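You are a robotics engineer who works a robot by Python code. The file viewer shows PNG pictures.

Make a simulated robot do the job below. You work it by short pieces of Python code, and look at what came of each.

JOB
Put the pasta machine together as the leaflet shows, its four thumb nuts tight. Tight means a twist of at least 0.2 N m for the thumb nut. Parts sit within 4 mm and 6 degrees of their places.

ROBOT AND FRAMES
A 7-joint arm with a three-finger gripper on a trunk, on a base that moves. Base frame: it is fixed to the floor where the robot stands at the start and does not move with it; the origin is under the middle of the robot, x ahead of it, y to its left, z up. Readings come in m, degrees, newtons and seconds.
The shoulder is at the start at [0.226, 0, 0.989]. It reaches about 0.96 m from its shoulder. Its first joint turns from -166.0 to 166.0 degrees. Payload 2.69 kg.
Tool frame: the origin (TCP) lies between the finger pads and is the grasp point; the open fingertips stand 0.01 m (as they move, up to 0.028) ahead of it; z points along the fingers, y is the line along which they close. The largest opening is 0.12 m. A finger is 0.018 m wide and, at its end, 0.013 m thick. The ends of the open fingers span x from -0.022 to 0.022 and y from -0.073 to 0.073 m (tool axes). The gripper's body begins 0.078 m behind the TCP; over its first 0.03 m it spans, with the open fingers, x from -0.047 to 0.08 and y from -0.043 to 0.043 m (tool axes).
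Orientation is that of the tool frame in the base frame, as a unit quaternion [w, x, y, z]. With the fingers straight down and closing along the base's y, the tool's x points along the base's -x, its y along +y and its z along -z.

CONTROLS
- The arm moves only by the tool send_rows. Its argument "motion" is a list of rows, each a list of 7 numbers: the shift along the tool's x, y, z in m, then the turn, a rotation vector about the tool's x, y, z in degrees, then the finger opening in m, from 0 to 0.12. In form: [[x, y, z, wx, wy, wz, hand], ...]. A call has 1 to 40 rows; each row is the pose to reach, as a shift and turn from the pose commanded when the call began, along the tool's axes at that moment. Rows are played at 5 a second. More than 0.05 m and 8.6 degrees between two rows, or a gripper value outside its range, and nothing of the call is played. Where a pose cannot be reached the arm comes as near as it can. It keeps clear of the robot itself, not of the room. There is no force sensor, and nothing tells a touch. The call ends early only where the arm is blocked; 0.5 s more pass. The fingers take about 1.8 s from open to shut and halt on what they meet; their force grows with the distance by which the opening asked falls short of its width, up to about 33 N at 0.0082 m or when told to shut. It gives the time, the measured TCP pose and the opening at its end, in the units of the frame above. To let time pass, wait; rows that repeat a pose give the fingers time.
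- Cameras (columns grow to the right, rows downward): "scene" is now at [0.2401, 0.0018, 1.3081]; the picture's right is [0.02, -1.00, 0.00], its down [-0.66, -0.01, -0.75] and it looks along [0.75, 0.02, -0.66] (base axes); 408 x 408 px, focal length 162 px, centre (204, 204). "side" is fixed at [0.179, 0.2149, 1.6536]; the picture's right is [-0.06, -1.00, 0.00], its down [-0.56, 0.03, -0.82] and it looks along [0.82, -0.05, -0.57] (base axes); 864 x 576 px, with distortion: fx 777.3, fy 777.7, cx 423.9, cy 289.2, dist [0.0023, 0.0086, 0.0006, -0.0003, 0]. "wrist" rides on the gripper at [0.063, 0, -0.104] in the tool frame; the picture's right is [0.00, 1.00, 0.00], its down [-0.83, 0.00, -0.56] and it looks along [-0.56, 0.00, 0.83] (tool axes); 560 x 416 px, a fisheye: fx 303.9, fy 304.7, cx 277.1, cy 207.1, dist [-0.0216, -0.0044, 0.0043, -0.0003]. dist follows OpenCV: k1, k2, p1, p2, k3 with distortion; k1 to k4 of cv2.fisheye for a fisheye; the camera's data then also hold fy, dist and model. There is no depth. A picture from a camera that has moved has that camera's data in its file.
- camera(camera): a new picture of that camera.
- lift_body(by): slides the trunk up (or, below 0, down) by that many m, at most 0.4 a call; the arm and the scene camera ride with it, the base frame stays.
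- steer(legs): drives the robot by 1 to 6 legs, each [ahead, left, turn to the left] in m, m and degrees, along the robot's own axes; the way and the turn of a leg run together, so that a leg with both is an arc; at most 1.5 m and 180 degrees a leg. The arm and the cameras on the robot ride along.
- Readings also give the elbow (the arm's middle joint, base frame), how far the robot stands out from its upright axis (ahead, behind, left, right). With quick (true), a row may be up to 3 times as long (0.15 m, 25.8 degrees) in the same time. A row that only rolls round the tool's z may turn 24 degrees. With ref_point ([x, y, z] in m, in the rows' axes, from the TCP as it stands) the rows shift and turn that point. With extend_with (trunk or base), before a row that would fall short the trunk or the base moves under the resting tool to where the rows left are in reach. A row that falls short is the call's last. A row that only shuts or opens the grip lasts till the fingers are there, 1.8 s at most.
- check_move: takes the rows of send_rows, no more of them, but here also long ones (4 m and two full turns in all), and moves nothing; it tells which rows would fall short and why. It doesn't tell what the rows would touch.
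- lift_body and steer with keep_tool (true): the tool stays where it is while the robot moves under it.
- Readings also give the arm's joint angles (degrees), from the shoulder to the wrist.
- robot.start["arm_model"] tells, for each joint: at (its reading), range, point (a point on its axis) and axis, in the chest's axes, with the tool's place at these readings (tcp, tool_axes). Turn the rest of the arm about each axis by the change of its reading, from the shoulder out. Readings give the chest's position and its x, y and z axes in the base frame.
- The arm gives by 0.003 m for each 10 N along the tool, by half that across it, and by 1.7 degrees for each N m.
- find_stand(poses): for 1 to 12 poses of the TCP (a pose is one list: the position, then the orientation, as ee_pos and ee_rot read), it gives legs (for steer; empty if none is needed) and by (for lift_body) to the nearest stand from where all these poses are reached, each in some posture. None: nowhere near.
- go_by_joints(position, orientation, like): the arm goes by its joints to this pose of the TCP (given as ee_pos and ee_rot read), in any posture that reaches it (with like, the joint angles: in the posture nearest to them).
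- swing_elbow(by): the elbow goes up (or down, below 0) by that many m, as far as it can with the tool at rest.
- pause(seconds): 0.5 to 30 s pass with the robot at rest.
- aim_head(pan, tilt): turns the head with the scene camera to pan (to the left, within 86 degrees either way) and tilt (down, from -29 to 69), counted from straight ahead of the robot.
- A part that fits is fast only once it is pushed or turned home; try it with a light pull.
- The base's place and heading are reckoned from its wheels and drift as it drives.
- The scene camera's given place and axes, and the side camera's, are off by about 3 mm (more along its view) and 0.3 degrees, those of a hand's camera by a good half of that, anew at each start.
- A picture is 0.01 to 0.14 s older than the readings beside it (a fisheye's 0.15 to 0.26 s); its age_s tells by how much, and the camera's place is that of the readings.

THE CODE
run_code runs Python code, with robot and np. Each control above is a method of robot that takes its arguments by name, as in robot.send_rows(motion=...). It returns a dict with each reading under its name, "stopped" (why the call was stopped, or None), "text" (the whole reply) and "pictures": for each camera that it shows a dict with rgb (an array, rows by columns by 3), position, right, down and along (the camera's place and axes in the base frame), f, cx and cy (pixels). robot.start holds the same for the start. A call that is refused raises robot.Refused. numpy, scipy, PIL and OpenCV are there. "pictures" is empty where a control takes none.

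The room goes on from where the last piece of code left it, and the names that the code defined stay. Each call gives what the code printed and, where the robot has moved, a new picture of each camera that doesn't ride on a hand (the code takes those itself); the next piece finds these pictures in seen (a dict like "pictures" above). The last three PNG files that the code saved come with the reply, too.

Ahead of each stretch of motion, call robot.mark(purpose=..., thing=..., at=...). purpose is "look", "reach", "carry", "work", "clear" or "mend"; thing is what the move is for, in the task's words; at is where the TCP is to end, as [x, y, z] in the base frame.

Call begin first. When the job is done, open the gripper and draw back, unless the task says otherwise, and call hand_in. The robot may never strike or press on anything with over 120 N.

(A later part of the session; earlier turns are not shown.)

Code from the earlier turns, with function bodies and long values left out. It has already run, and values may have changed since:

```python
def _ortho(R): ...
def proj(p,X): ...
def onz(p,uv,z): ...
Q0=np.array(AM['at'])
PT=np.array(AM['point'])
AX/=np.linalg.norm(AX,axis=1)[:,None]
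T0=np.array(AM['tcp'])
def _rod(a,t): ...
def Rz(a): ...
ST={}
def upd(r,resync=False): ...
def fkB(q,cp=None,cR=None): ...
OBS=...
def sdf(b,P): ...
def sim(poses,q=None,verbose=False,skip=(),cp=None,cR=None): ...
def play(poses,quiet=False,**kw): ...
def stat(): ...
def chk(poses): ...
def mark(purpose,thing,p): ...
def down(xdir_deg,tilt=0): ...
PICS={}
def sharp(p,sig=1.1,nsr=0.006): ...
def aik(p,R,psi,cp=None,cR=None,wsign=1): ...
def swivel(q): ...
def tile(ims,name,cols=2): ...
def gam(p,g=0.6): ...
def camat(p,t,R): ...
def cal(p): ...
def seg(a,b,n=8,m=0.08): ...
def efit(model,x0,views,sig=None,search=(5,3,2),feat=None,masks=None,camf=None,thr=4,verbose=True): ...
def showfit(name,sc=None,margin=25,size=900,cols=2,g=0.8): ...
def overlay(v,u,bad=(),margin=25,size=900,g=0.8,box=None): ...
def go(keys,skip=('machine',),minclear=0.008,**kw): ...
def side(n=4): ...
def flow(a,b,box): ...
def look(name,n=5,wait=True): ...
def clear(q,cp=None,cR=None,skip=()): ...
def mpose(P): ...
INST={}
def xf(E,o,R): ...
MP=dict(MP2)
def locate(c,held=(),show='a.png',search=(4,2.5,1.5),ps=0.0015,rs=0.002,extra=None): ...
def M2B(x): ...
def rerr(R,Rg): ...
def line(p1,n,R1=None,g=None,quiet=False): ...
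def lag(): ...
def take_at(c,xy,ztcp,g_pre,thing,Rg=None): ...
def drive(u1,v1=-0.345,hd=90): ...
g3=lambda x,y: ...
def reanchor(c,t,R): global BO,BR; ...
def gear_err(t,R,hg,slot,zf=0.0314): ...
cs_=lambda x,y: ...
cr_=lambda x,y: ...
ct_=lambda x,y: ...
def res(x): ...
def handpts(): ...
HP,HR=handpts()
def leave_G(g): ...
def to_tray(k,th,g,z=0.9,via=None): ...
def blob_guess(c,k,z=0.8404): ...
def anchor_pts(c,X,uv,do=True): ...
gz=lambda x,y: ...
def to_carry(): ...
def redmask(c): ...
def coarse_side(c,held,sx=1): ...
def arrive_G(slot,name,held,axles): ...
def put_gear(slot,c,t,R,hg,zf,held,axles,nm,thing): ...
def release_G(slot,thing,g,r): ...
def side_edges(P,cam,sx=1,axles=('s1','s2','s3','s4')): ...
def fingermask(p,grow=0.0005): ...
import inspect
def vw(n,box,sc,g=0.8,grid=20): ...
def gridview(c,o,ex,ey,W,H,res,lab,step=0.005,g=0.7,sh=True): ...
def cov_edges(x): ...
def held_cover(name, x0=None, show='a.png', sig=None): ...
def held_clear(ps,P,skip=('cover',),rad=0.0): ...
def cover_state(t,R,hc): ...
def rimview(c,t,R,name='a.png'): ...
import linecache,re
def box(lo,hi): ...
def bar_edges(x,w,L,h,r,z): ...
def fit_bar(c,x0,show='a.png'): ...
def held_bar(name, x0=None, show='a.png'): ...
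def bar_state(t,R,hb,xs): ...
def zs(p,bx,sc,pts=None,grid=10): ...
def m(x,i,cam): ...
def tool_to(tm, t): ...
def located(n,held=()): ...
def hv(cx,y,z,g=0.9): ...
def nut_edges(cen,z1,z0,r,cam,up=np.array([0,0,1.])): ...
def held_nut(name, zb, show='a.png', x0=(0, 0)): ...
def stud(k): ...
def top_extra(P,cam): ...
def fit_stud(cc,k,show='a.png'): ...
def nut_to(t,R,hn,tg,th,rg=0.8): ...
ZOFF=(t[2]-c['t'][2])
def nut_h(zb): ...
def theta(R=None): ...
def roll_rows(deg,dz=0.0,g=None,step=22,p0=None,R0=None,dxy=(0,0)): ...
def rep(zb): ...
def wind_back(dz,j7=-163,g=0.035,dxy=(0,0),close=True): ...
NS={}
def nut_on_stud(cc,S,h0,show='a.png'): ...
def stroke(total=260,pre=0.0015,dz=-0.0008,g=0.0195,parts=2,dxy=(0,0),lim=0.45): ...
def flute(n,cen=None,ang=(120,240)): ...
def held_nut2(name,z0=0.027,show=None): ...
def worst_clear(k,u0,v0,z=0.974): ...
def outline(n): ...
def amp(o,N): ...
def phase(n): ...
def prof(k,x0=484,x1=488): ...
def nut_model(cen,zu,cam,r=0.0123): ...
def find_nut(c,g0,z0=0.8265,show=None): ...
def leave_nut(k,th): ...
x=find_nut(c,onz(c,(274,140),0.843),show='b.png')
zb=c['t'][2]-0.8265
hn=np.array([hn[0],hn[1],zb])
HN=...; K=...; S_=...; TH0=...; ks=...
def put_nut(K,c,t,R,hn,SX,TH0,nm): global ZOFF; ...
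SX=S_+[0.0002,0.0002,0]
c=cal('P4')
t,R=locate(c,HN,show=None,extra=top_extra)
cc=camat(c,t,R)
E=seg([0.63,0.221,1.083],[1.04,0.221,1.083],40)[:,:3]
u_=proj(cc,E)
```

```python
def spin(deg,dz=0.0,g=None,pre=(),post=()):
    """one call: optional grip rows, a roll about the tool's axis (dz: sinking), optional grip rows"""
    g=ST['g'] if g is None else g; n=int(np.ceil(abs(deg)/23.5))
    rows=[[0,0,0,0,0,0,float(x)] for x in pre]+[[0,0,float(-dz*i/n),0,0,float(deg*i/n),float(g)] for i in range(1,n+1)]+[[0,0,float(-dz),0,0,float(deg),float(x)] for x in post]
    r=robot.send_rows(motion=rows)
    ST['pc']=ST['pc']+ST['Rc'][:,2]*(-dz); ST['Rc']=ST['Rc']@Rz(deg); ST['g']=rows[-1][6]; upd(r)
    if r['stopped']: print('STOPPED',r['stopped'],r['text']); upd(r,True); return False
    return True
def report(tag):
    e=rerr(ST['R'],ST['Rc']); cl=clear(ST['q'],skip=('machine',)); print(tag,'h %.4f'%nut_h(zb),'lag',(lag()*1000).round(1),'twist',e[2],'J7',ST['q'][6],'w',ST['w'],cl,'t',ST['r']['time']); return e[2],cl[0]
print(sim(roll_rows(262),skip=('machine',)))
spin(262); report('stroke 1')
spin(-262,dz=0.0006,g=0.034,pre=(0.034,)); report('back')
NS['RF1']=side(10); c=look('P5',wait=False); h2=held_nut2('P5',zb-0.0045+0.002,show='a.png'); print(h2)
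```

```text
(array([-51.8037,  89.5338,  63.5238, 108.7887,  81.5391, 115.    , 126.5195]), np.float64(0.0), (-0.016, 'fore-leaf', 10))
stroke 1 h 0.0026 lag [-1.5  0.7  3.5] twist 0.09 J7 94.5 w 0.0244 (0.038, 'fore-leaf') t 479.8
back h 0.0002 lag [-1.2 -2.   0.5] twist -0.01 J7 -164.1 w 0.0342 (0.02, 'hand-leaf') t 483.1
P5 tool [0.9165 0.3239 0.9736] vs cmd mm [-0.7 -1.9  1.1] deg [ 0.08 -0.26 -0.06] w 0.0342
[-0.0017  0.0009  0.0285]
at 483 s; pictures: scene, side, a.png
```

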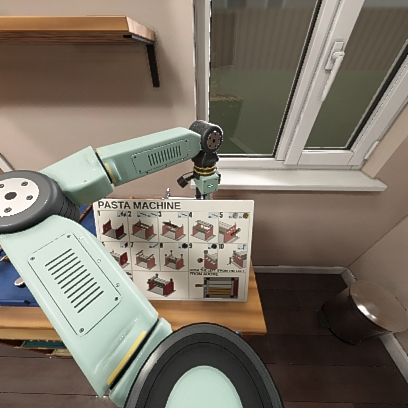

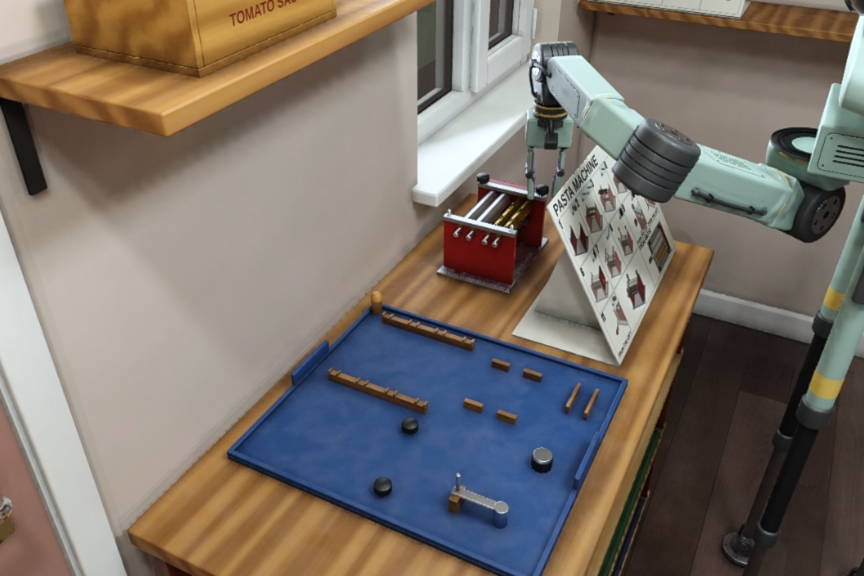

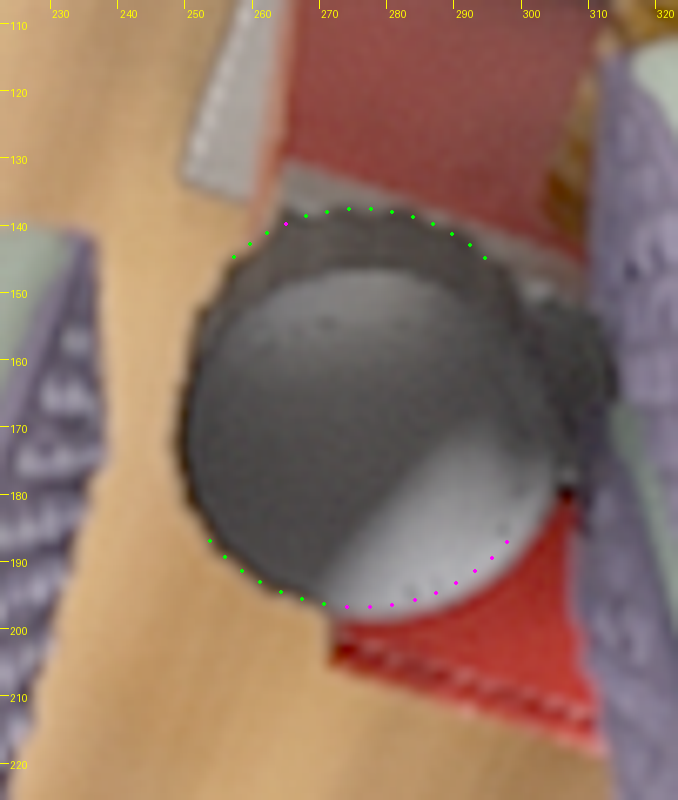

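```python
t_,R_,pts,_=fkB(ST['q'],None,None); print(t_,ST['p'],rerr(R_,ST['R']),theta(R_),theta())
X=t_+HP@R_.T
for k in ('leaf','leafback'):
    d=sdf(OBS[k],X)-HR; i=d.argmin(); print(k,d.min(),HP[i],X[i])
for th in (202,0,-30,-45,-60,-90):
    X=ST['p']+HP@down(th).T; print(th,round((sdf(OBS['leaf'],X)-HR).min(),3),end='; ')
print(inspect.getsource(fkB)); print(held_nut2('P5',0.0245))
```

```text
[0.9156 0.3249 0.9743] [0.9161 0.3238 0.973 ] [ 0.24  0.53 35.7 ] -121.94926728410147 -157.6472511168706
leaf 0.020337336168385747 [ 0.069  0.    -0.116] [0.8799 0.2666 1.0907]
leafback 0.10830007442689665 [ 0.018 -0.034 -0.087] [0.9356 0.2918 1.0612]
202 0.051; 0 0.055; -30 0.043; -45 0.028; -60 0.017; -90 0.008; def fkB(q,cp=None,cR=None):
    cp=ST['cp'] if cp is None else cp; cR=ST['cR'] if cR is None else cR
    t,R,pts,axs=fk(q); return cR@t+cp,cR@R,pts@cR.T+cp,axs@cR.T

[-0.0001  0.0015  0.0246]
at 483 s; pictures: none, as the robot has not moved
```

```python
print(ST['q'])
for n in ('K1','K3','N1','N3','N6','N9','N20','P1','P3','P4','P5'):
    p=PICS[n]; t_,R_,_,_=fkB(p['q']); print(n,p['q'],rerr(R_,p['tR']))
```

```text
[ -59.8  112.4   79.2  108.8   65.2   92.4 -164.1]
K1 [-93.5  98.4  83.8  82.7  82.4  97.  100. ] [-0.16 -0.41 35.6 ]
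K3 [-64.6 113.3  85.5  86.9  66.7  95.4 -24.2] [ 0.38 -0.34 35.74]
N1 [-111.9  100.9   84.8  104.6   78.1   92.4   -8.4] [ 0.39 -0.11 35.9 ]
N3 [ -42.1  116.4   89.7   76.1   63.8   96.2 -150.5] [-0.15  0.67 35.84]
N6 [-41.9 104.1  79.3  79.4  77.8 102.6 154.6] [-0.31  0.17 35.76]
N9 [ -42.9  114.1   91.7   79.8   66.2   92.7 -163. ] [ 0.36  0.38 35.97]
N20 [-42.4 104.5  80.7  80.3  77.3 101.2  -7.5] [ 0.29 -0.74 35.84]
P1 [-99.   96.5  84.9  53.2  87.4  98.1  39.8] [ 0.22 -0.31 35.92]
P3 [ -59.6  114.3   75.1  105.1   62.5   96.7 -162.4] [ 0.12  0.27 35.93]
P4 [ -59.4  112.9   77.6  107.    64.1   94.6 -163.6] [ 0.14  0.83 35.73]
P5 [ -59.8  112.4   79.2  108.8   65.2   92.4 -164.1] [ 0.24  0.53 35.7 ]
at 483 s; pictures: none, as the robot has not moved
```

```python
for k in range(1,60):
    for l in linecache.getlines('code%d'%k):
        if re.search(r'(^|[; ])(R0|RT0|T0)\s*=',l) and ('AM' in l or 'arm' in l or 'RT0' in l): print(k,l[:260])
am=robot.start['arm_model']; print(am['tool_axes'],am['tcp'],T0)
```

```text
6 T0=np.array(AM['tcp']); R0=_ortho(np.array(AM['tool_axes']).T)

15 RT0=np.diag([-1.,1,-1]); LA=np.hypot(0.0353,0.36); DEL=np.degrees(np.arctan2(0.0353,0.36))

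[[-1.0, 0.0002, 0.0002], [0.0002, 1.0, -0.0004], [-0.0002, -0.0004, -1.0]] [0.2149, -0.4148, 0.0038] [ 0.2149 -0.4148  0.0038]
at 483 s; pictures: none, as the robot has not moved
```

```python
_FK=dict(PT=np.array(PT).copy(),AX=np.array(AX).copy(),Q0=np.array(Q0).copy(),T0=np.array(am['tcp']),R0=_ortho(np.array(am['tool_axes']).T))
def fk(q):
    R=np.eye(3);t=np.zeros(3);pts=[];axs=[]; PT,AX,Q0=_FK['PT'],_FK['AX'],_FK['Q0']
    for i in range(7):
        pts.append(R@PT[i]+t);axs.append(R@AX[i])
        Ri=_rod(AX[i],np.radians(q[i]-Q0[i])); t=R@(PT[i]-Ri@PT[i])+t; R=R@Ri
    return R@_FK['T0']+t,R@_FK['R0'],np.array(pts),np.array(axs)
t_,R_,_,_=fkB(ST['q']); print(t_-ST['p'],rerr(R_,ST['R']),clear(ST['q'],skip=('machine',)))
def top_row(s,S):
    u_=proj(s,S+[0,0,0.002]); x0=int(round(u_[0])); y0=int(round(u_[1])); return s['f32'][y0-7:y0+10,x0+1:x0+5].mean((1,2))
p1=ST['pc']+ST['R']@[-0.0001,0.001,0]+[0,0,0.0008]; play([(p1,ST['Rc'],0.034)],quiet=True)
for k in range(2,6):
    if not spin(258,dz=-0.0004,g=0.0,pre=(0.0,)): break
    tw,cl=report('stroke %d'%k)
    if cl<0.01: break
    if not spin(-258,dz=0.0004,g=0.034,pre=(0.034,)): break
    NS['RF%d'%k]=side(10); u_=proj(NS['RF1'],SX).round().astype(int); print('   side flow',flow(NS['RF%d'%(k-1)]['f32'],NS['RF%d'%k]['f32'],(u_[0]-4,u_[1]-8,u_[0]+6,u_[1]+3)))
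    if tw>0.4 and k>=4: break
tile([zs(gam(sharp(NS[k],0.9,0.01),0.6),(u_[0]-14,u_[1]-12,u_[0]+14,u_[1]+14),12) for k in NS if k.startswith('RF')],'a.png',5)
```

```text
[-0.0005  0.0011  0.0013] [ 0.11 -0.08  0.05] (0.052, 'hand-leaf')
stroke 2 h 0.0010 lag [-1.6  0.1  0.9] twist -0.09 J7 90.9 w 0.024 (0.022, 'hand-leaf') t 487.0
   side flow [0.39 0.28]
stroke 3 h 0.0013 lag [-0.8 -1.2  1.2] twist -0.18 J7 90.8 w 0.024 (0.023, 'hand-leaf') t 493.6
   side flow [0.22 0.28]
stroke 4 h 0.0018 lag [-1.4 -0.8  1.7] twist -0.09 J7 91.0 w 0.0239 (0.023, 'hand-leaf') t 500.2
   side flow [-0.03  0.44]
stroke 5 h 0.0018 lag [-1.1 -1.5  1.7] twist 0.07 J7 91.0 w 0.024 (0.023, 'hand-leaf') t 506.8
   side flow [0.68 0.29]
at 510 s; pictures: scene, side, a.png
```

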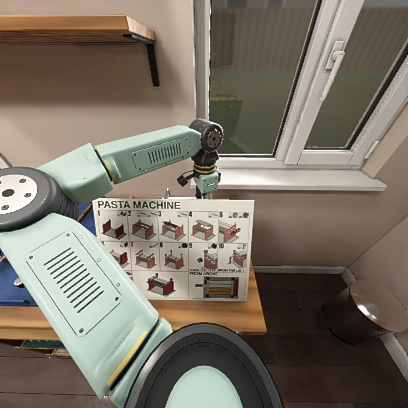

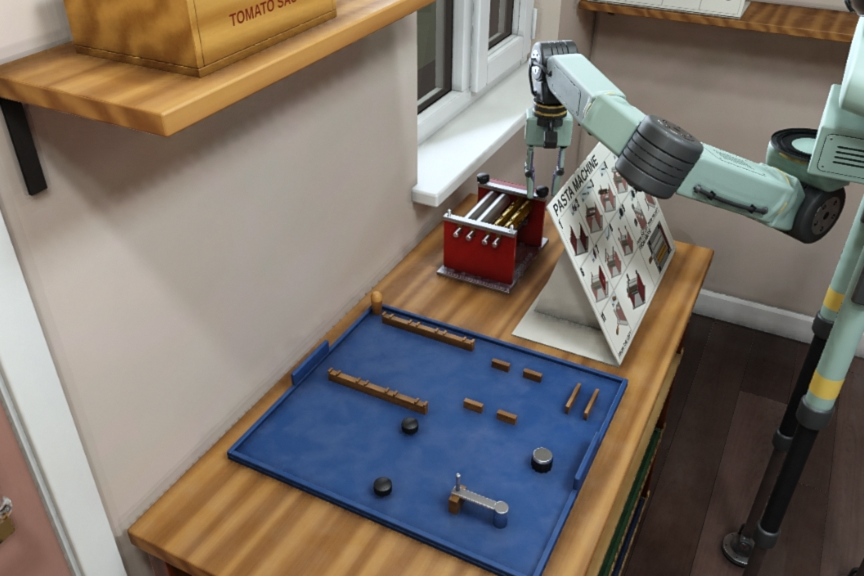

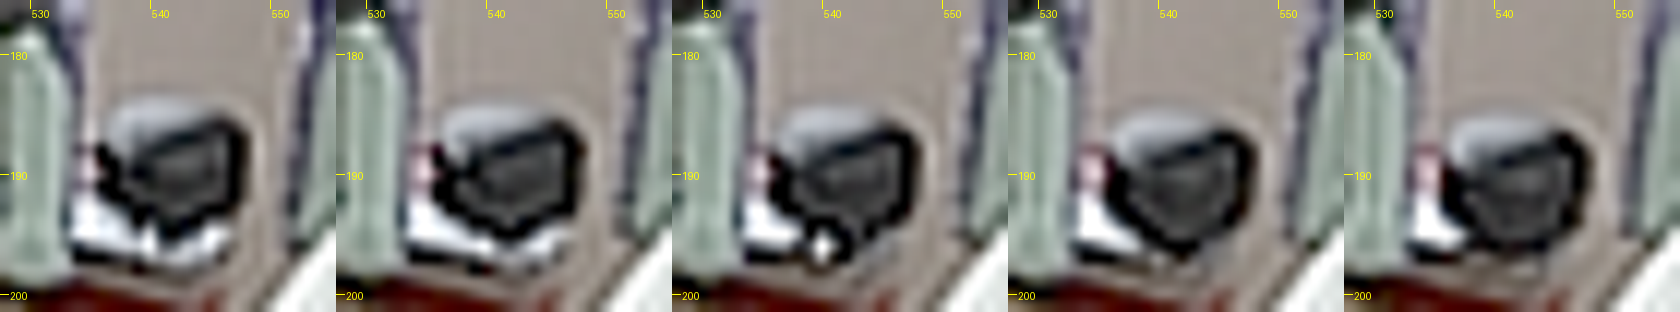

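```python
spin(258,dz=-0.0004,g=0.0,pre=(0.0,)); tw,cl=report('stroke 6')
spin(-258,dz=0.0004,g=0.034,pre=(0.034,))
NS['RF6']=side(10); print('   side flow',flow(NS['RF5']['f32'],NS['RF6']['f32'],(u_[0]-4,u_[1]-8,u_[0]+6,u_[1]+3)))
spin(170,dz=-0.0002,g=0.0,pre=(0.0,)); tw,cl=report('stroke 7')
c=look('P6',n=10); phase('P6')
spin(10); report('check'); c=look('P7',n=10); phase('P7')
tile([vw(n,(240,125,310,200),8,0.5,10) for n in ('P6','P7')],'b.png',2)
```

```text
stroke 6 h 0.0021 lag [-1.2 -1.4  2. ] twist 0.23 J7 91.0 w 0.0238 (0.023, 'hand-leaf') t 513.3
   side flow [0.04 0.25]
stroke 7 h 0.0026 lag [-1.8 -1.3  2.3] twist 0.76 J7 2.7 w 0.0239 (0.046, 'fore-leaf') t 519.2
P6 tool [0.916  0.3262 0.9751] vs cmd mm [-1.  -0.6  2. ] deg [0.27 0.26 0.15] w 0.0239
   theta 32.5 phase in tool 16.6 in bench 4.1 amp 36
check h 0.0026 lag [-1.3 -1.3  2.3] twist 0.33 J7 12.7 w 0.0239 (0.041, 'fore-leaf') t 520.2
P7 tool [0.9164 0.3261 0.9751] vs cmd mm [-0.6 -0.7  2. ] deg [ 0.07 -0.09 -0.08] w 0.0239
   theta 22.3 phase in tool 11.7 in bench 9.4 amp 9
at 521 s; pictures: scene, side, b.png
```

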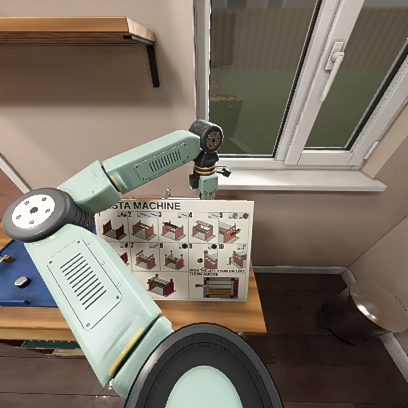

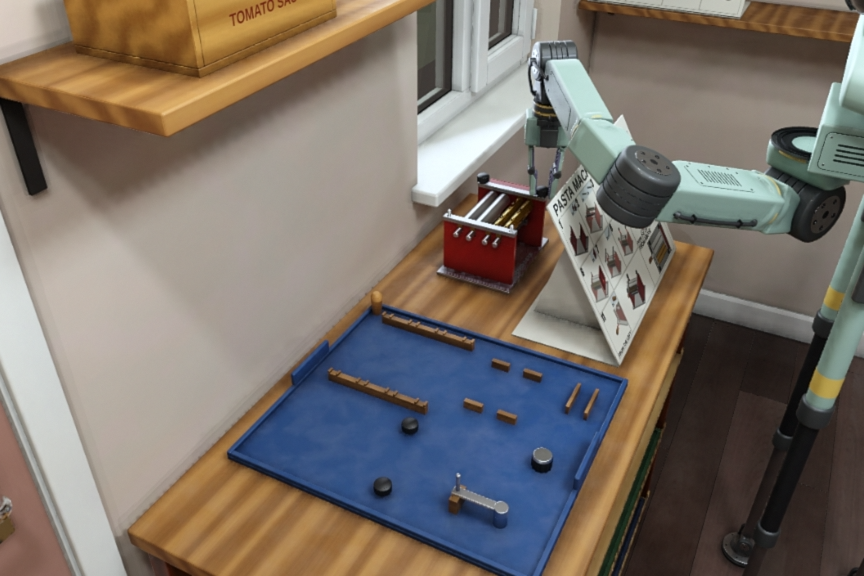

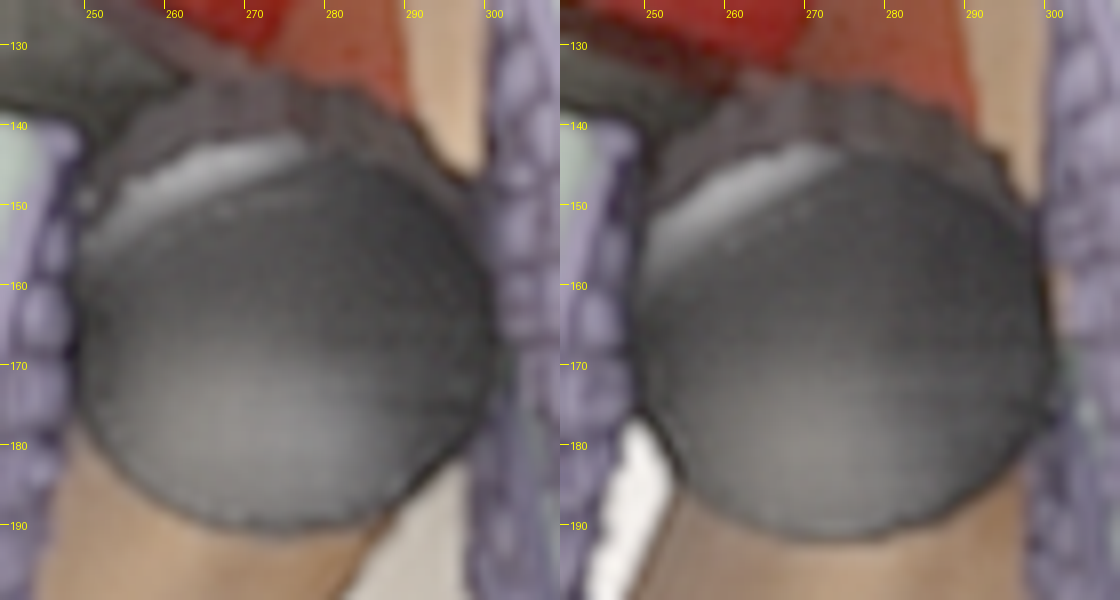

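```python
mark('clear','thumb nut',[0.86,0.37,1.05]); p0=ST['pc']
play([(p0,ST['Rc'],0.036)],quiet=True); S=stud('RF'); INST['nutRF']=('cyl',[S[0],S[1],0.008],[S[0],S[1],0.0255],0.0125)
if go([(p0+[0,0,0.035],down(theta()+15),0.036),([0.84,0.36,1.05],down(110),0.036)],blend=1.0):
    mark('reach','thumb nut',[0.3305,0.306,0.858])
    if drive(0.62,-0.345):
        ks=[([0.40,0.32,1.0],down(125),0.036),([0.329,0.30,0.95],down(135),0.036),([0.329,0.30,0.90],None,0.036,0.7)]
        go(ks,skip=())
        c=look('Q1'); vw('Q1',(100,0,460,300),3,0.6,20).save('a.png')
```

```text
rows 14 clear (0.043, 'fore-leaf', 0) | t 524.5 p [0.8386 0.3589 1.0534] err mm [-1.4 -1.1  3.4] deg [-0.13 -0.32 -0.  ] w 0.0365 q [-62.7 116.6  76.7  93.1  61.8 100.3 -56.4] elbow [0.655 0.059 1.207] chest z 1.036
drive clearance (0.049, 'wrist-shelf')
None base [ 0.6242 -0.3454  1.0388] 90.7
t 527.7 p [0.5315 0.3542 1.0515] err mm [0. 0. 0.] deg [0. 0. 0.] w 0.036 q [-62.7 116.6  76.7  93.2  61.9 100.3 -56.2] elbow [0.352 0.055 1.204] chest z 1.039
rows 11 clear (0.049, 'wrist-shelf', 0) | t 530.7 p [0.329  0.3011 0.9007] err mm [-0.   1.1  0.7] deg [-0.02 -0.11 -0.27] w 0.0363 q [-84.4 104.9  88.4  98.6  74.8  89.2 -58.4] elbow [ 0.277 -0.058  1.132] chest z 1.039
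Q1 tool [0.3298 0.3008 0.9   ] vs cmd mm [ 0.8  0.8 -0. ] deg [-0.09 -0.17 -0.29] w 0.0363
at 531 s; pictures: scene, side, a.png
```

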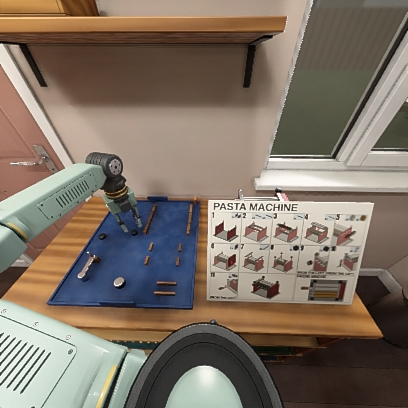

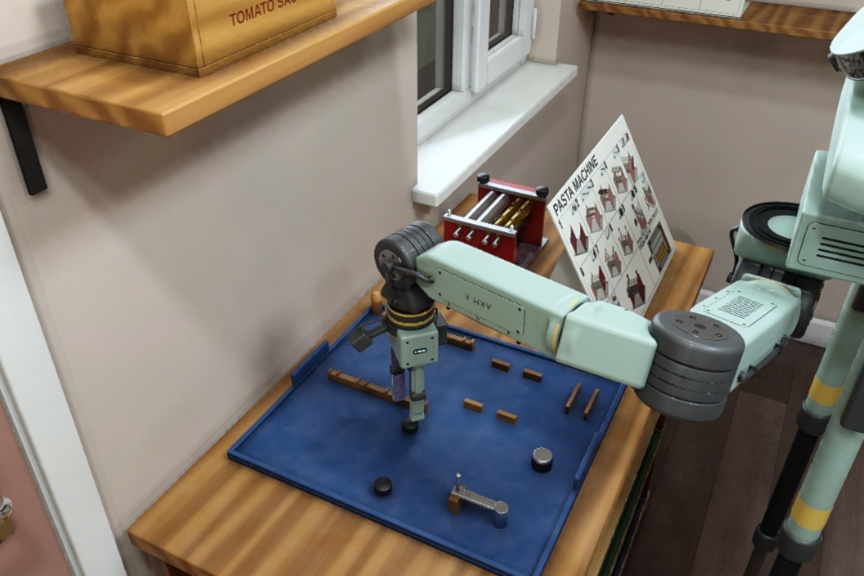

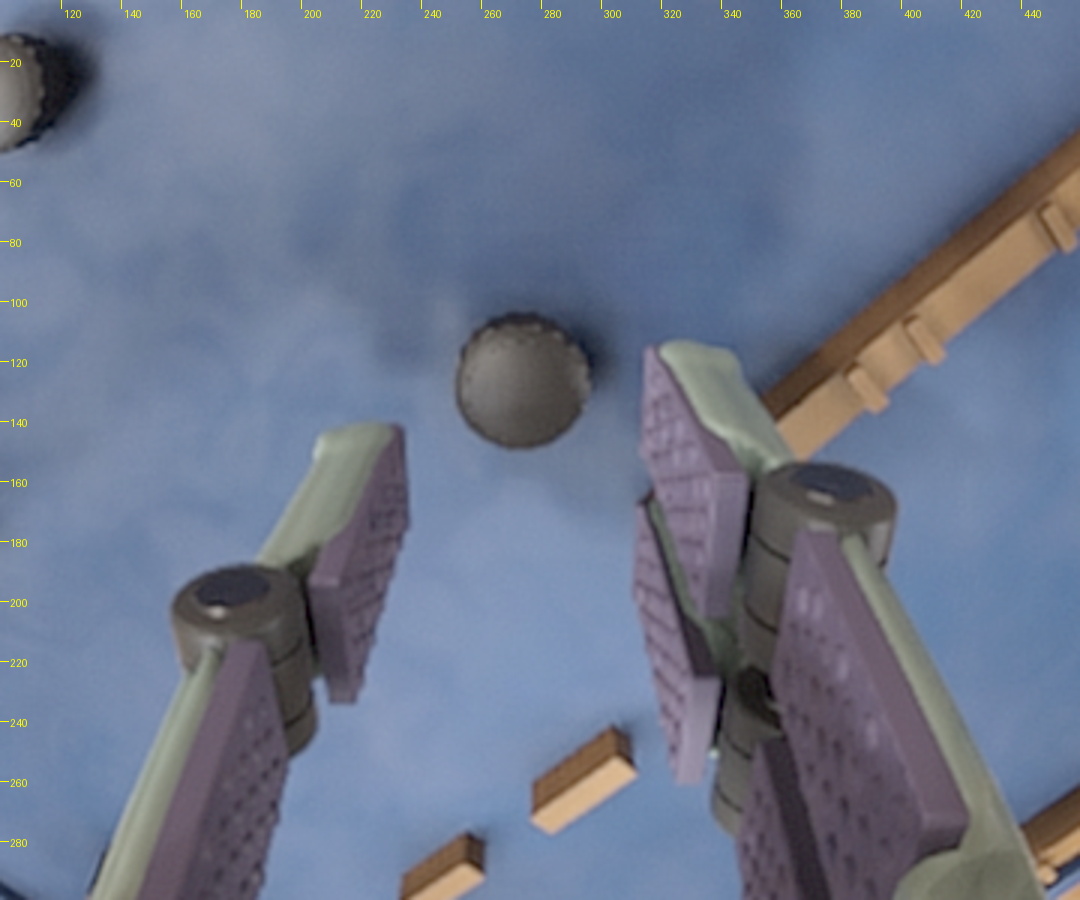

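```python
x=find_nut(c,onz(c,(273.5,128),0.843)); print('rack edge',onz(c,(355,133),0.8265),onz(c,(440,58),0.8265),'n1',onz(c,(97,30),0.843))
take_at(c,x,0.8578,0.034,'thumb nut',down(172))
c=look('Q2'); zb=c['t'][2]-0.8265; hn=held_nut2('Q2',zb-0.0045); print(zb,hn); hn=np.array([hn[0],hn[1],zb])
if 0.0235<ST['w']<0.0255:
    K='LR'; S_=M2B(stud(K))
    TH0=aik(S_+[0,0,0.03],down(0),74)[6]+164; print('start angle',TH0)
    mark('carry','thumb nut',S_+[0,0,zb-0.008])
    p0=ST['pc']
    ks=[(p0+[0,0.003,0.06],None,None,0.9),([0.50,0.38,1.01],down(182),None),([0.71,0.44,1.035],down(TH0),None),(S_+[-0.004,-0.003,0.030+zb],down(TH0),None,0.7)]
    go(ks,skip=('machine',)); print(swivel(ST['q']),clear(ST['q'],skip=('machine',)))
    HN=[('cyl',[0,0,zb-0.017],[0,0,zb-0.004],0.013)]
    c=look('Q3'); h2=held_nut2('Q3',zb-0.0045); print(h2); hn[:2]=h2[:2]
    o,Rm=mpose(MP); E=top_extra(MP,Rm.T@(c['position']-o)); overlay(c,proj(c,xf(E,o,Rm)[:,:3]),box=(40,0,400,330),size=1200).save('a.png')
```

```text
n 34 med px 0.09 x [0.3262 0.3034 0.0121] sd [0.0001 0.0001 0.    ]
rack edge [0.3672 0.3347 0.8265] [0.365  0.4104 0.8265] n1 [0.2084 0.2818 0.843 ]
rows 9 clear (0.112, 'hand-bench', 8) | t 533.3 p [0.3261 0.304  0.8586] err mm [0.8 1.5 0.8] deg [-0.23 -0.    0.04] w 0.034 q [-83.7 104.7  94.1  99.1  76.3  84.  -95.7] elbow [ 0.278 -0.053  1.126] chest z 1.037
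t 534.3 p [0.3256 0.3036 0.8589] err mm [0.3 1.  1.1] deg [-0.23 -0.    0.04] w 0.0244 q [-83.8 104.7  94.1  99.3  76.3  83.9 -95.8] elbow [ 0.279 -0.05   1.126] chest z 1.037
Q2 tool [0.3261 0.3037 0.8583] vs cmd mm [0.7 1.1 0.4] deg [-0.24  0.06 -0.01] w 0.0244
0.03178080770460601 [-0.0002  0.0005  0.0275]
start angle 205.0939473941164
rows 18 clear (0.049, 'wrist-bracket', 16) | t 538.7 p [0.7549 0.4488 1.0177] err mm [-0.3 -0.2  1.4] deg [-0.06 -0.15 -0.11] w 0.0244 q [ -24.6  117.    92.2   71.6   63.5   96.3 -162.3] elbow [0.515 0.186 1.198] chest z 1.037
71.77540730731242 (0.05, 'wrist-bracket')
Q3 tool [0.7553 0.4491 1.0181] vs cmd mm [0.1 0.1 1.8] deg [-0.02 -0.31 -0.1 ] w 0.0244
[-0.0002  0.0003  0.0275]
at 539 s; pictures: scene, side, a.png
```

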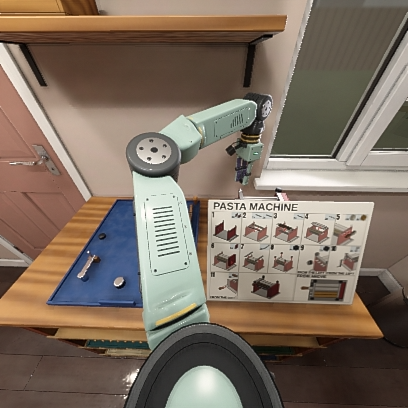

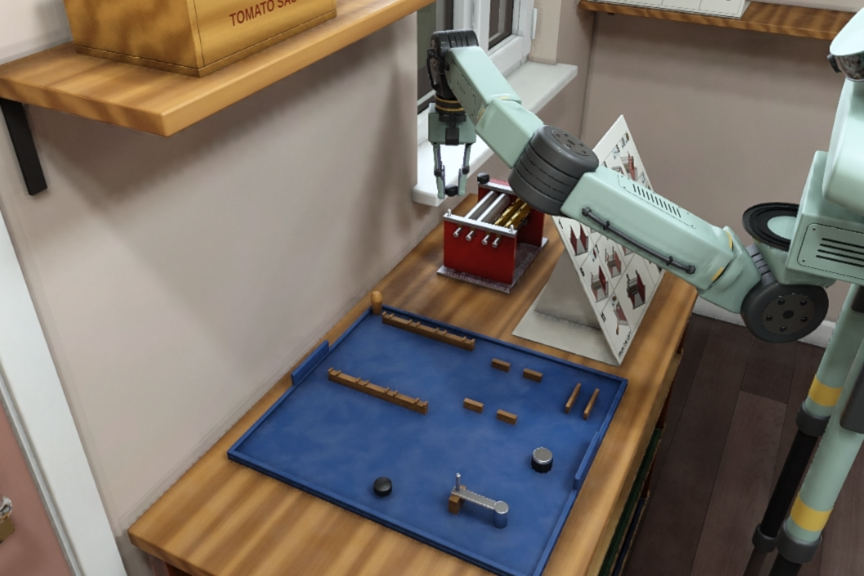

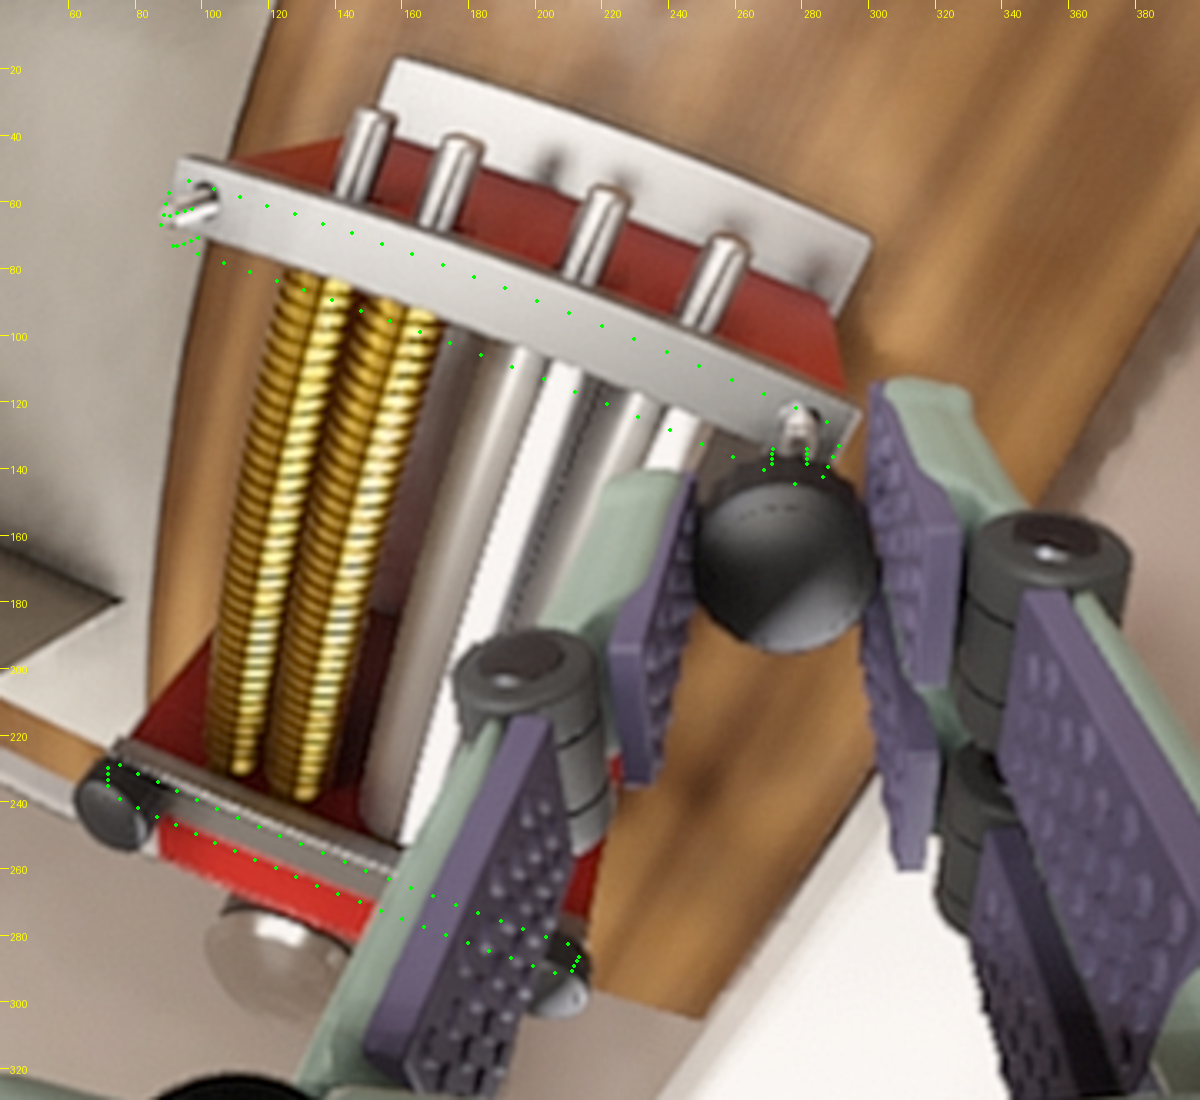

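```python
c1=anchor_pts(c,[M2B(p_) for p_ in ([-0.0856,-0.0724,0.008],[-0.0856,0.0716,0.008],[-0.1084,-0.0753,-0.105],[-0.1084,0.0753,-0.105])],[(93.5,46.3),(297.5,123.5),(158.5,16.5),(301.5,71)],do=False)
t,R=locate(c1,HN,show='b.png',extra=top_extra,search=(3,2,1.3)); cc=camat(c,t,R); Sx=fit_stud(cc,K)
print('nut underside - stud top mm',((t+R@hn-S_)*1000).round(2),'tilt',rerr(R,down(TH0)))
```

```text
anchor [ 3.4 -0.1  0.8] [ 0.03  0.13 -0.12] [-0.8  1.9 -1.3  0.8  1.4 -2.4  1.8 -1.5]
locate: n 83 corr mm [1.3 0.1 0.8] deg [ 0.02  0.05 -0.11] tool in frame [-0.0777  0.0601  0.0848]
stud off the model mm [1.03 0.36]
nut underside - stud top mm [ 0.83 -2.51 32.66] tilt [-0.   -0.25 -0.33]
at 539 s; pictures: b.png, a.png
```

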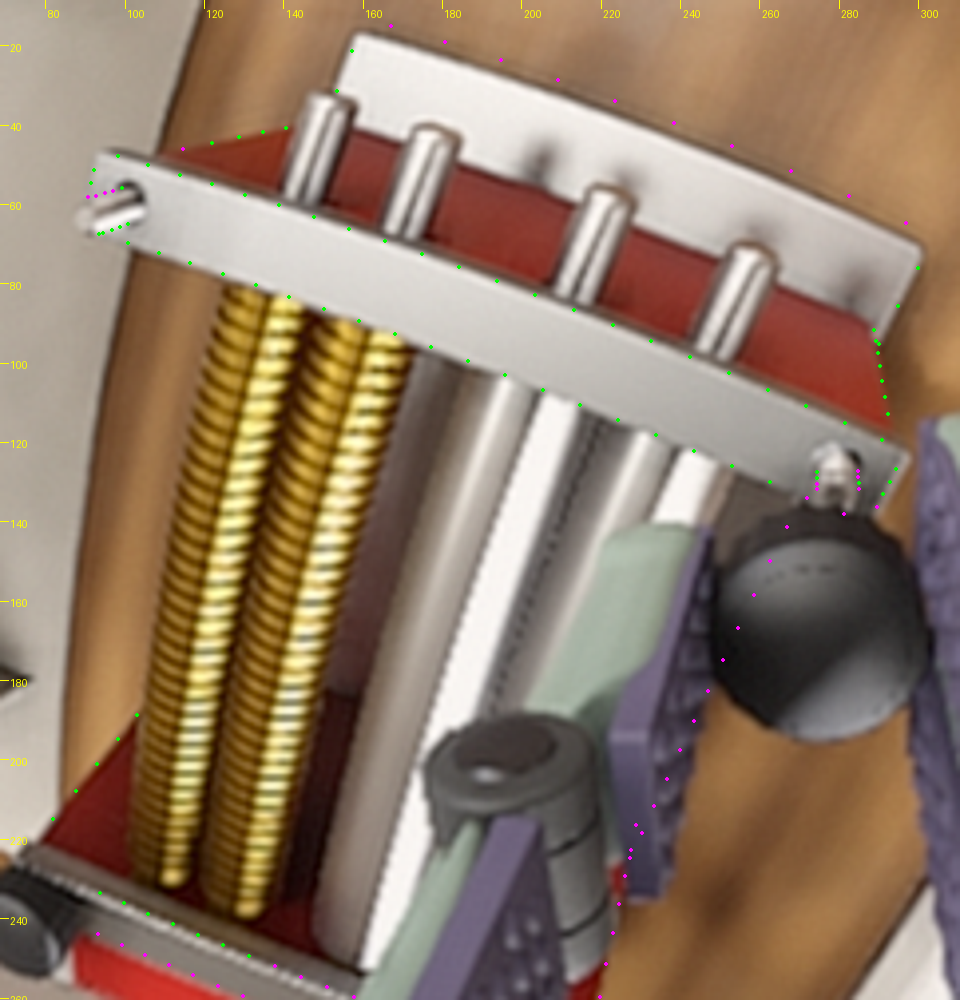

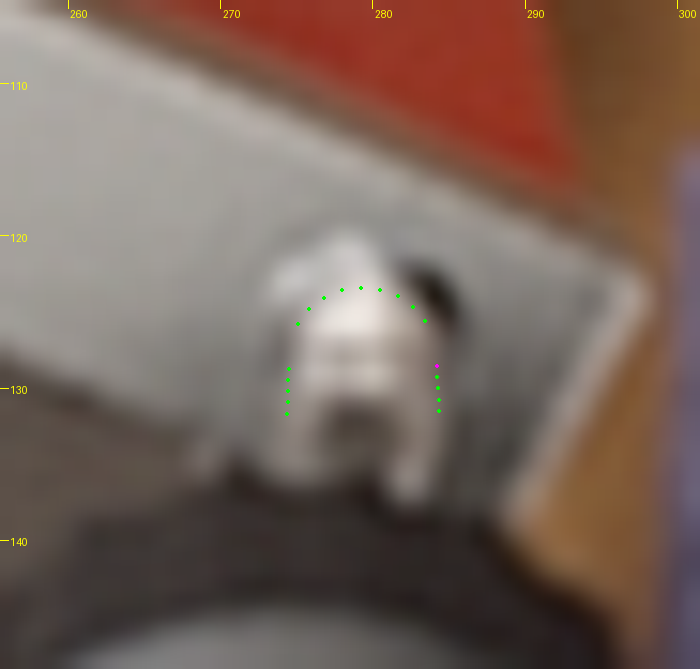

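```python
import inspect
print(K,S_,TH0,hn,zb)
stat()
```

```text
LR [0.7593 0.452  0.9545] 205.0939473941164 [-0.0002  0.0003  0.0318] 0.03178080770460601
t 539.2 p [0.7547 0.4488 1.0176] err mm [-0.6 -0.2  1.3] deg [-0.06 -0.15 -0.11] w 0.0244 q [ -24.7  117.    92.2   71.7   63.5   96.2 -162.3] elbow [0.515 0.186 1.198] chest z 1.037
at 539 s; pictures: none, as the robot has not moved
```

```python
SX=S_+np.array([0.0005,0.0002,0])
print(put_nut(K,c,t,R,hn,SX,TH0,'Q4')); stat()
report('start')
look('Q5'); vw('Q5',(130,60,430,330),3)
```

```text
re-anchored by [ 4.6 -0.   0.8] -0.22
rows 5 clear (0.048, 'wrist-bracket', 2) | t 540.9 p [0.7601 0.4519 0.9877] err mm [0.4 0.2 1. ] deg [-0.05 -0.1  -0.02] w 0.0244 q [ -24.9  115.    93.9   73.7   65.    93.5 -163.3] elbow [0.515 0.19  1.19 ] chest z 1.037
Q4 tool [0.7606 0.4519 0.9873] vs cmd mm [0.9 0.2 0.7] deg [-0.04 -0.23 -0.11] w 0.0244
locate: n 78 corr mm [ 0.4  0.6 -0.8] deg [-0.01  0.12 -0.07] tool in frame [-0.0766  0.0635  0.0524]
nut underside - stud top mm [1.21 0.63 0.22] tilt [-0.05  0.1  -0.14]
h 0.0075 lag [-0.3  0.8  0.8] rot [-0.05 -0.1  -0.02] J7 -163.5 w 0.0244 t 542.5
h 0.0036 lag [ 0.9 -0.9  1.4] rot [-0.2  -0.04 -0.14] J7 -163.6 w 0.0244 t 543.3
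h 0.0036 lag [ 0.9 -0.9  3.4] rot [-0.15 -0.15 -0.14] J7 -163.6 w 0.0244 t 543.7
True
t 543.7 p [0.7594 0.4502 0.9783] err mm [ 0.9 -0.9  3.4] deg [-0.15 -0.15 -0.14] w 0.0244 q [ -25.4  114.4   94.3   74.8   65.3   92.7 -163.6] elbow [0.511 0.193 1.183] chest z 1.037
start h 0.0036 lag [ 0.9 -0.9  3.4] twist -0.14 J7 -163.6 w 0.0244 (0.049, 'wrist-bracket') t 543.7
Q5 tool [0.759  0.4509 0.9779] vs cmd mm [ 0.5 -0.2  3. ] deg [-0.12 -0.27 -0.23] w 0.0244
at 544 s; pictures: scene, side
```

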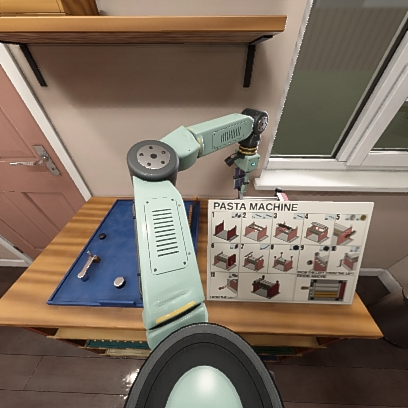

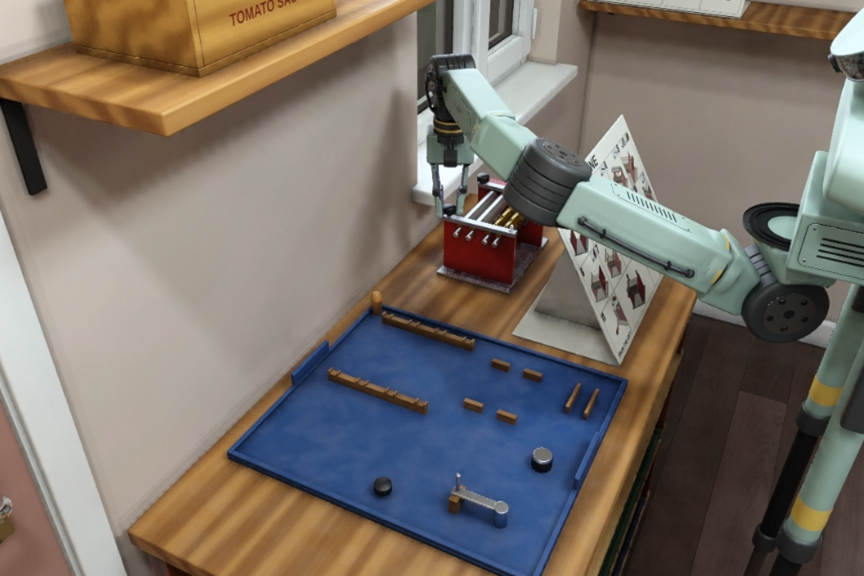

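```python
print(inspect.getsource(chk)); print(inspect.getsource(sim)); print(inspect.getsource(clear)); print(OBS)
ps=roll_rows(325,dz=-0.0004,step=23.5)
print(chk(ps,skip=('machine',)))
vw('Q5',(130,60,430,330),3)
```

```text
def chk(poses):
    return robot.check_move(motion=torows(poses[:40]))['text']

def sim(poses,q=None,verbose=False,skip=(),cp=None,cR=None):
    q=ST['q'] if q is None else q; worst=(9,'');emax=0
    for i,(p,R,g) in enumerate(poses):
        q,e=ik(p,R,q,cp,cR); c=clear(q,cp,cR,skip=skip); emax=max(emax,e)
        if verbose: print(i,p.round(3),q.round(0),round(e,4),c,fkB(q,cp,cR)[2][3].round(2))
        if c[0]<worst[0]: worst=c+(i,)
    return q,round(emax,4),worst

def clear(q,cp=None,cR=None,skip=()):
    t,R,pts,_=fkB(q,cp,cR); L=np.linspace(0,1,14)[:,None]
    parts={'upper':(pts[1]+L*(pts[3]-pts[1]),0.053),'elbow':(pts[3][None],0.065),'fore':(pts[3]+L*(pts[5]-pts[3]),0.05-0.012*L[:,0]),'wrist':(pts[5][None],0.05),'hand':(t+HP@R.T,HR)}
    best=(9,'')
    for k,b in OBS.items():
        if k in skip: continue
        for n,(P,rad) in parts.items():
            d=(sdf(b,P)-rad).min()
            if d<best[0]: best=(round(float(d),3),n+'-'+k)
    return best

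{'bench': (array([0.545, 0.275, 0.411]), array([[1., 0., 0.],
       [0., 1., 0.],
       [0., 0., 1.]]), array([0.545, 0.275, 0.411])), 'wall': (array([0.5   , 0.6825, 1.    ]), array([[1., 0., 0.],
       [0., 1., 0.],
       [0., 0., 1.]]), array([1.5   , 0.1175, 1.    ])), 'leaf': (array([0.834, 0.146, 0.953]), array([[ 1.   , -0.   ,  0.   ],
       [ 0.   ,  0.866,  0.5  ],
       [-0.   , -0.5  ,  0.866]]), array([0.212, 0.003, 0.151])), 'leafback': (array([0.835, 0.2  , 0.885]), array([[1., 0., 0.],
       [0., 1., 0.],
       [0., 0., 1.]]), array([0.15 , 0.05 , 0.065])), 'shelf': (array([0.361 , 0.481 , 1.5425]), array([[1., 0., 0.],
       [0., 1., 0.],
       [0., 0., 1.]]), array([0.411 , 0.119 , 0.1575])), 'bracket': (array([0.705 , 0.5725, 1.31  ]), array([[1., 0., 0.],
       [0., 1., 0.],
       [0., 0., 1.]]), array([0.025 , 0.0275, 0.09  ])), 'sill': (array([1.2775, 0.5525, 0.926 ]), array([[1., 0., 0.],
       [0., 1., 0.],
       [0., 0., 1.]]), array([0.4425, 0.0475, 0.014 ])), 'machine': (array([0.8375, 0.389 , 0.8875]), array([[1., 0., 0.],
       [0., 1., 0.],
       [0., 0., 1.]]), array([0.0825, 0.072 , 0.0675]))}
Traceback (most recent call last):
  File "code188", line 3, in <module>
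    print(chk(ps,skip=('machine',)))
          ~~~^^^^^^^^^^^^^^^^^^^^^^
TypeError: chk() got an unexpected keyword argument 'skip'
at 544 s; pictures: none, as the robot has not moved
```

```python
ps=roll_rows(325,dz=-0.0004,step=23.5)
print(chk(ps)); print(sim(ps,verbose=True,skip=('machine',)))
vw('Q5',(130,60,430,330),3)
```

```text
would fall short: row 8, 9, 10, 11, 12, 13, 14 (row 8: joint 2, 7 at its end (1 is at the shoulder); short by 0.001 m and 161.0 degrees; another posture of the arm reaches the last pose; with extend_with the robot looks for a place from which the rows are in reach)
0 [0.758 0.451 0.975] [ -26.  112.   92.   75.   68.   94. -141.] 0.0 (0.049, 'wrist-bracket') [0.51 0.19 1.17]
1 [0.758 0.451 0.975] [ -26.  111.   90.   75.   70.   95. -119.] 0.0 (0.049, 'wrist-bracket') [0.51 0.2  1.17]
2 [0.758 0.451 0.975] [-26. 109.  88.  75.  72.  97. -96.] 0.0 (0.043, 'hand-wall') [0.51 0.2  1.16]
3 [0.758 0.451 0.975] [-25. 108.  86.  75.  73.  98. -73.] 0.0 (0.027, 'hand-wall') [0.51 0.2  1.15]
4 [0.758 0.451 0.975] [-25. 107.  85.  75.  75.  99. -50.] 0.0 (0.022, 'hand-wall') [0.5  0.2  1.14]
5 [0.758 0.451 0.975] [-25. 106.  83.  75.  76. 100. -27.] 0.0 (0.028, 'hand-wall') [0.5  0.2  1.14]
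6 [0.758 0.451 0.975] [-25. 105.  82.  75.  78. 101.  -4.] 0.0 (0.044, 'hand-wall') [0.5  0.21 1.13]
7 [0.758 0.451 0.975] [-25. 104.  81.  75.  79. 102.  19.] 0.0 (0.048, 'fore-leaf') [0.5  0.21 1.13]
8 [0.758 0.451 0.975] [-25. 103.  80.  75.  80. 103.  42.] 0.0 (0.046, 'fore-leaf') [0.51 0.21 1.12]
9 [0.758 0.451 0.975] [-25. 102.  79.  75.  81. 104.  65.] 0.0 (0.045, 'fore-leaf') [0.51 0.21 1.12]
10 [0.758 0.451 0.975] [-25. 101.  78.  75.  82. 105.  88.] 0.0 (0.043, 'fore-leaf') [0.51 0.21 1.12]
11 [0.758 0.451 0.975] [-24. 101.  77.  75.  83. 105. 111.] 0.0 (0.042, 'fore-leaf') [0.51 0.21 1.11]
12 [0.758 0.451 0.975] [-24. 100.  76.  75.  83. 106. 134.] 0.0 (0.04, 'fore-leaf') [0.51 0.21 1.11]
13 [0.758 0.451 0.975] [-24. 100.  76.  75.  84. 106. 157.] 0.0 (0.039, 'fore-leaf') [0.51 0.21 1.11]
(array([-24.154 ,  99.684 ,  75.7614,  75.1201,  84.1099, 106.2945, 157.3496]), np.float64(0.0), (0.022, 'hand-wall', 4))
at 544 s; pictures: scene, side
```

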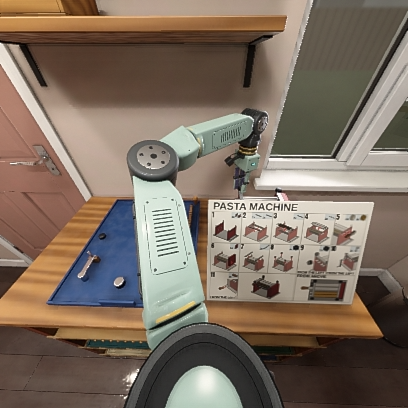

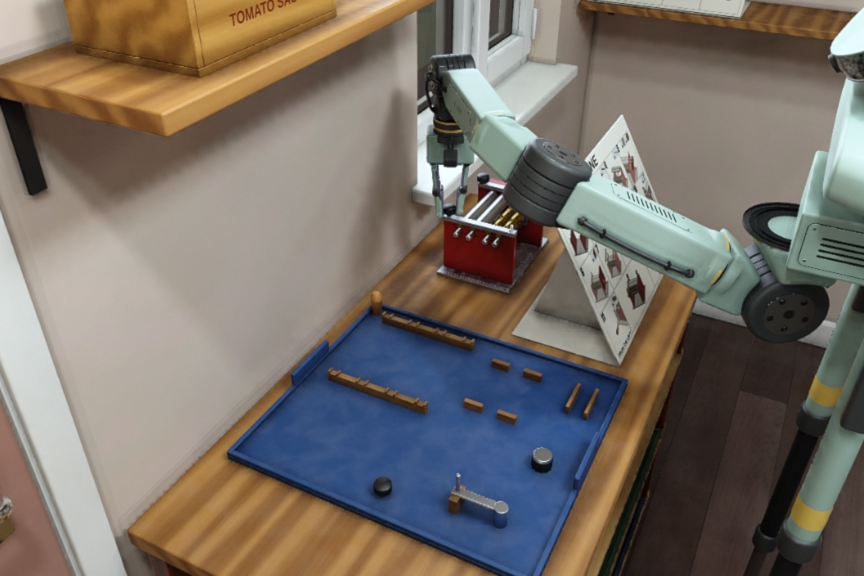

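```python
deg=320; n=14
rows=[[0,0,0.0004*i/n,0,0,deg*i/n,0.0] for i in range(1,n+1)]
txt=robot.check_move(motion=rows)['text']; print(txt)
if 'fall short' not in txt:
    mark('work','thumb nut',SX+[0,0,zb-0.0124])
    spin(320,dz=-0.0002,g=0.0); report('stroke 1'); stat()
    look('Q6'); vw('Q6',(130,60,430,330),3)
```

```text
every row is in reach
stroke 1 h 0.0026 lag [ 0.1 -0.7  2.6] twist 0.24 J7 152.7 w 0.0244 (0.048, 'fore-leaf') t 547.4
t 547.4 p [0.7585 0.4503 0.9773] err mm [ 0.1 -0.7  2.6] deg [-0.32 -0.04  0.24] w 0.0244 q [-24.7 103.2  79.9  74.7  79.4 103.2 152.7] elbow [0.508 0.208 1.125] chest z 1.037
Q6 tool [0.7593 0.4508 0.977 ] vs cmd mm [ 0.9 -0.2  2.2] deg [-0.23 -0.13  0.23] w 0.0244
at 548 s; pictures: scene, side
```

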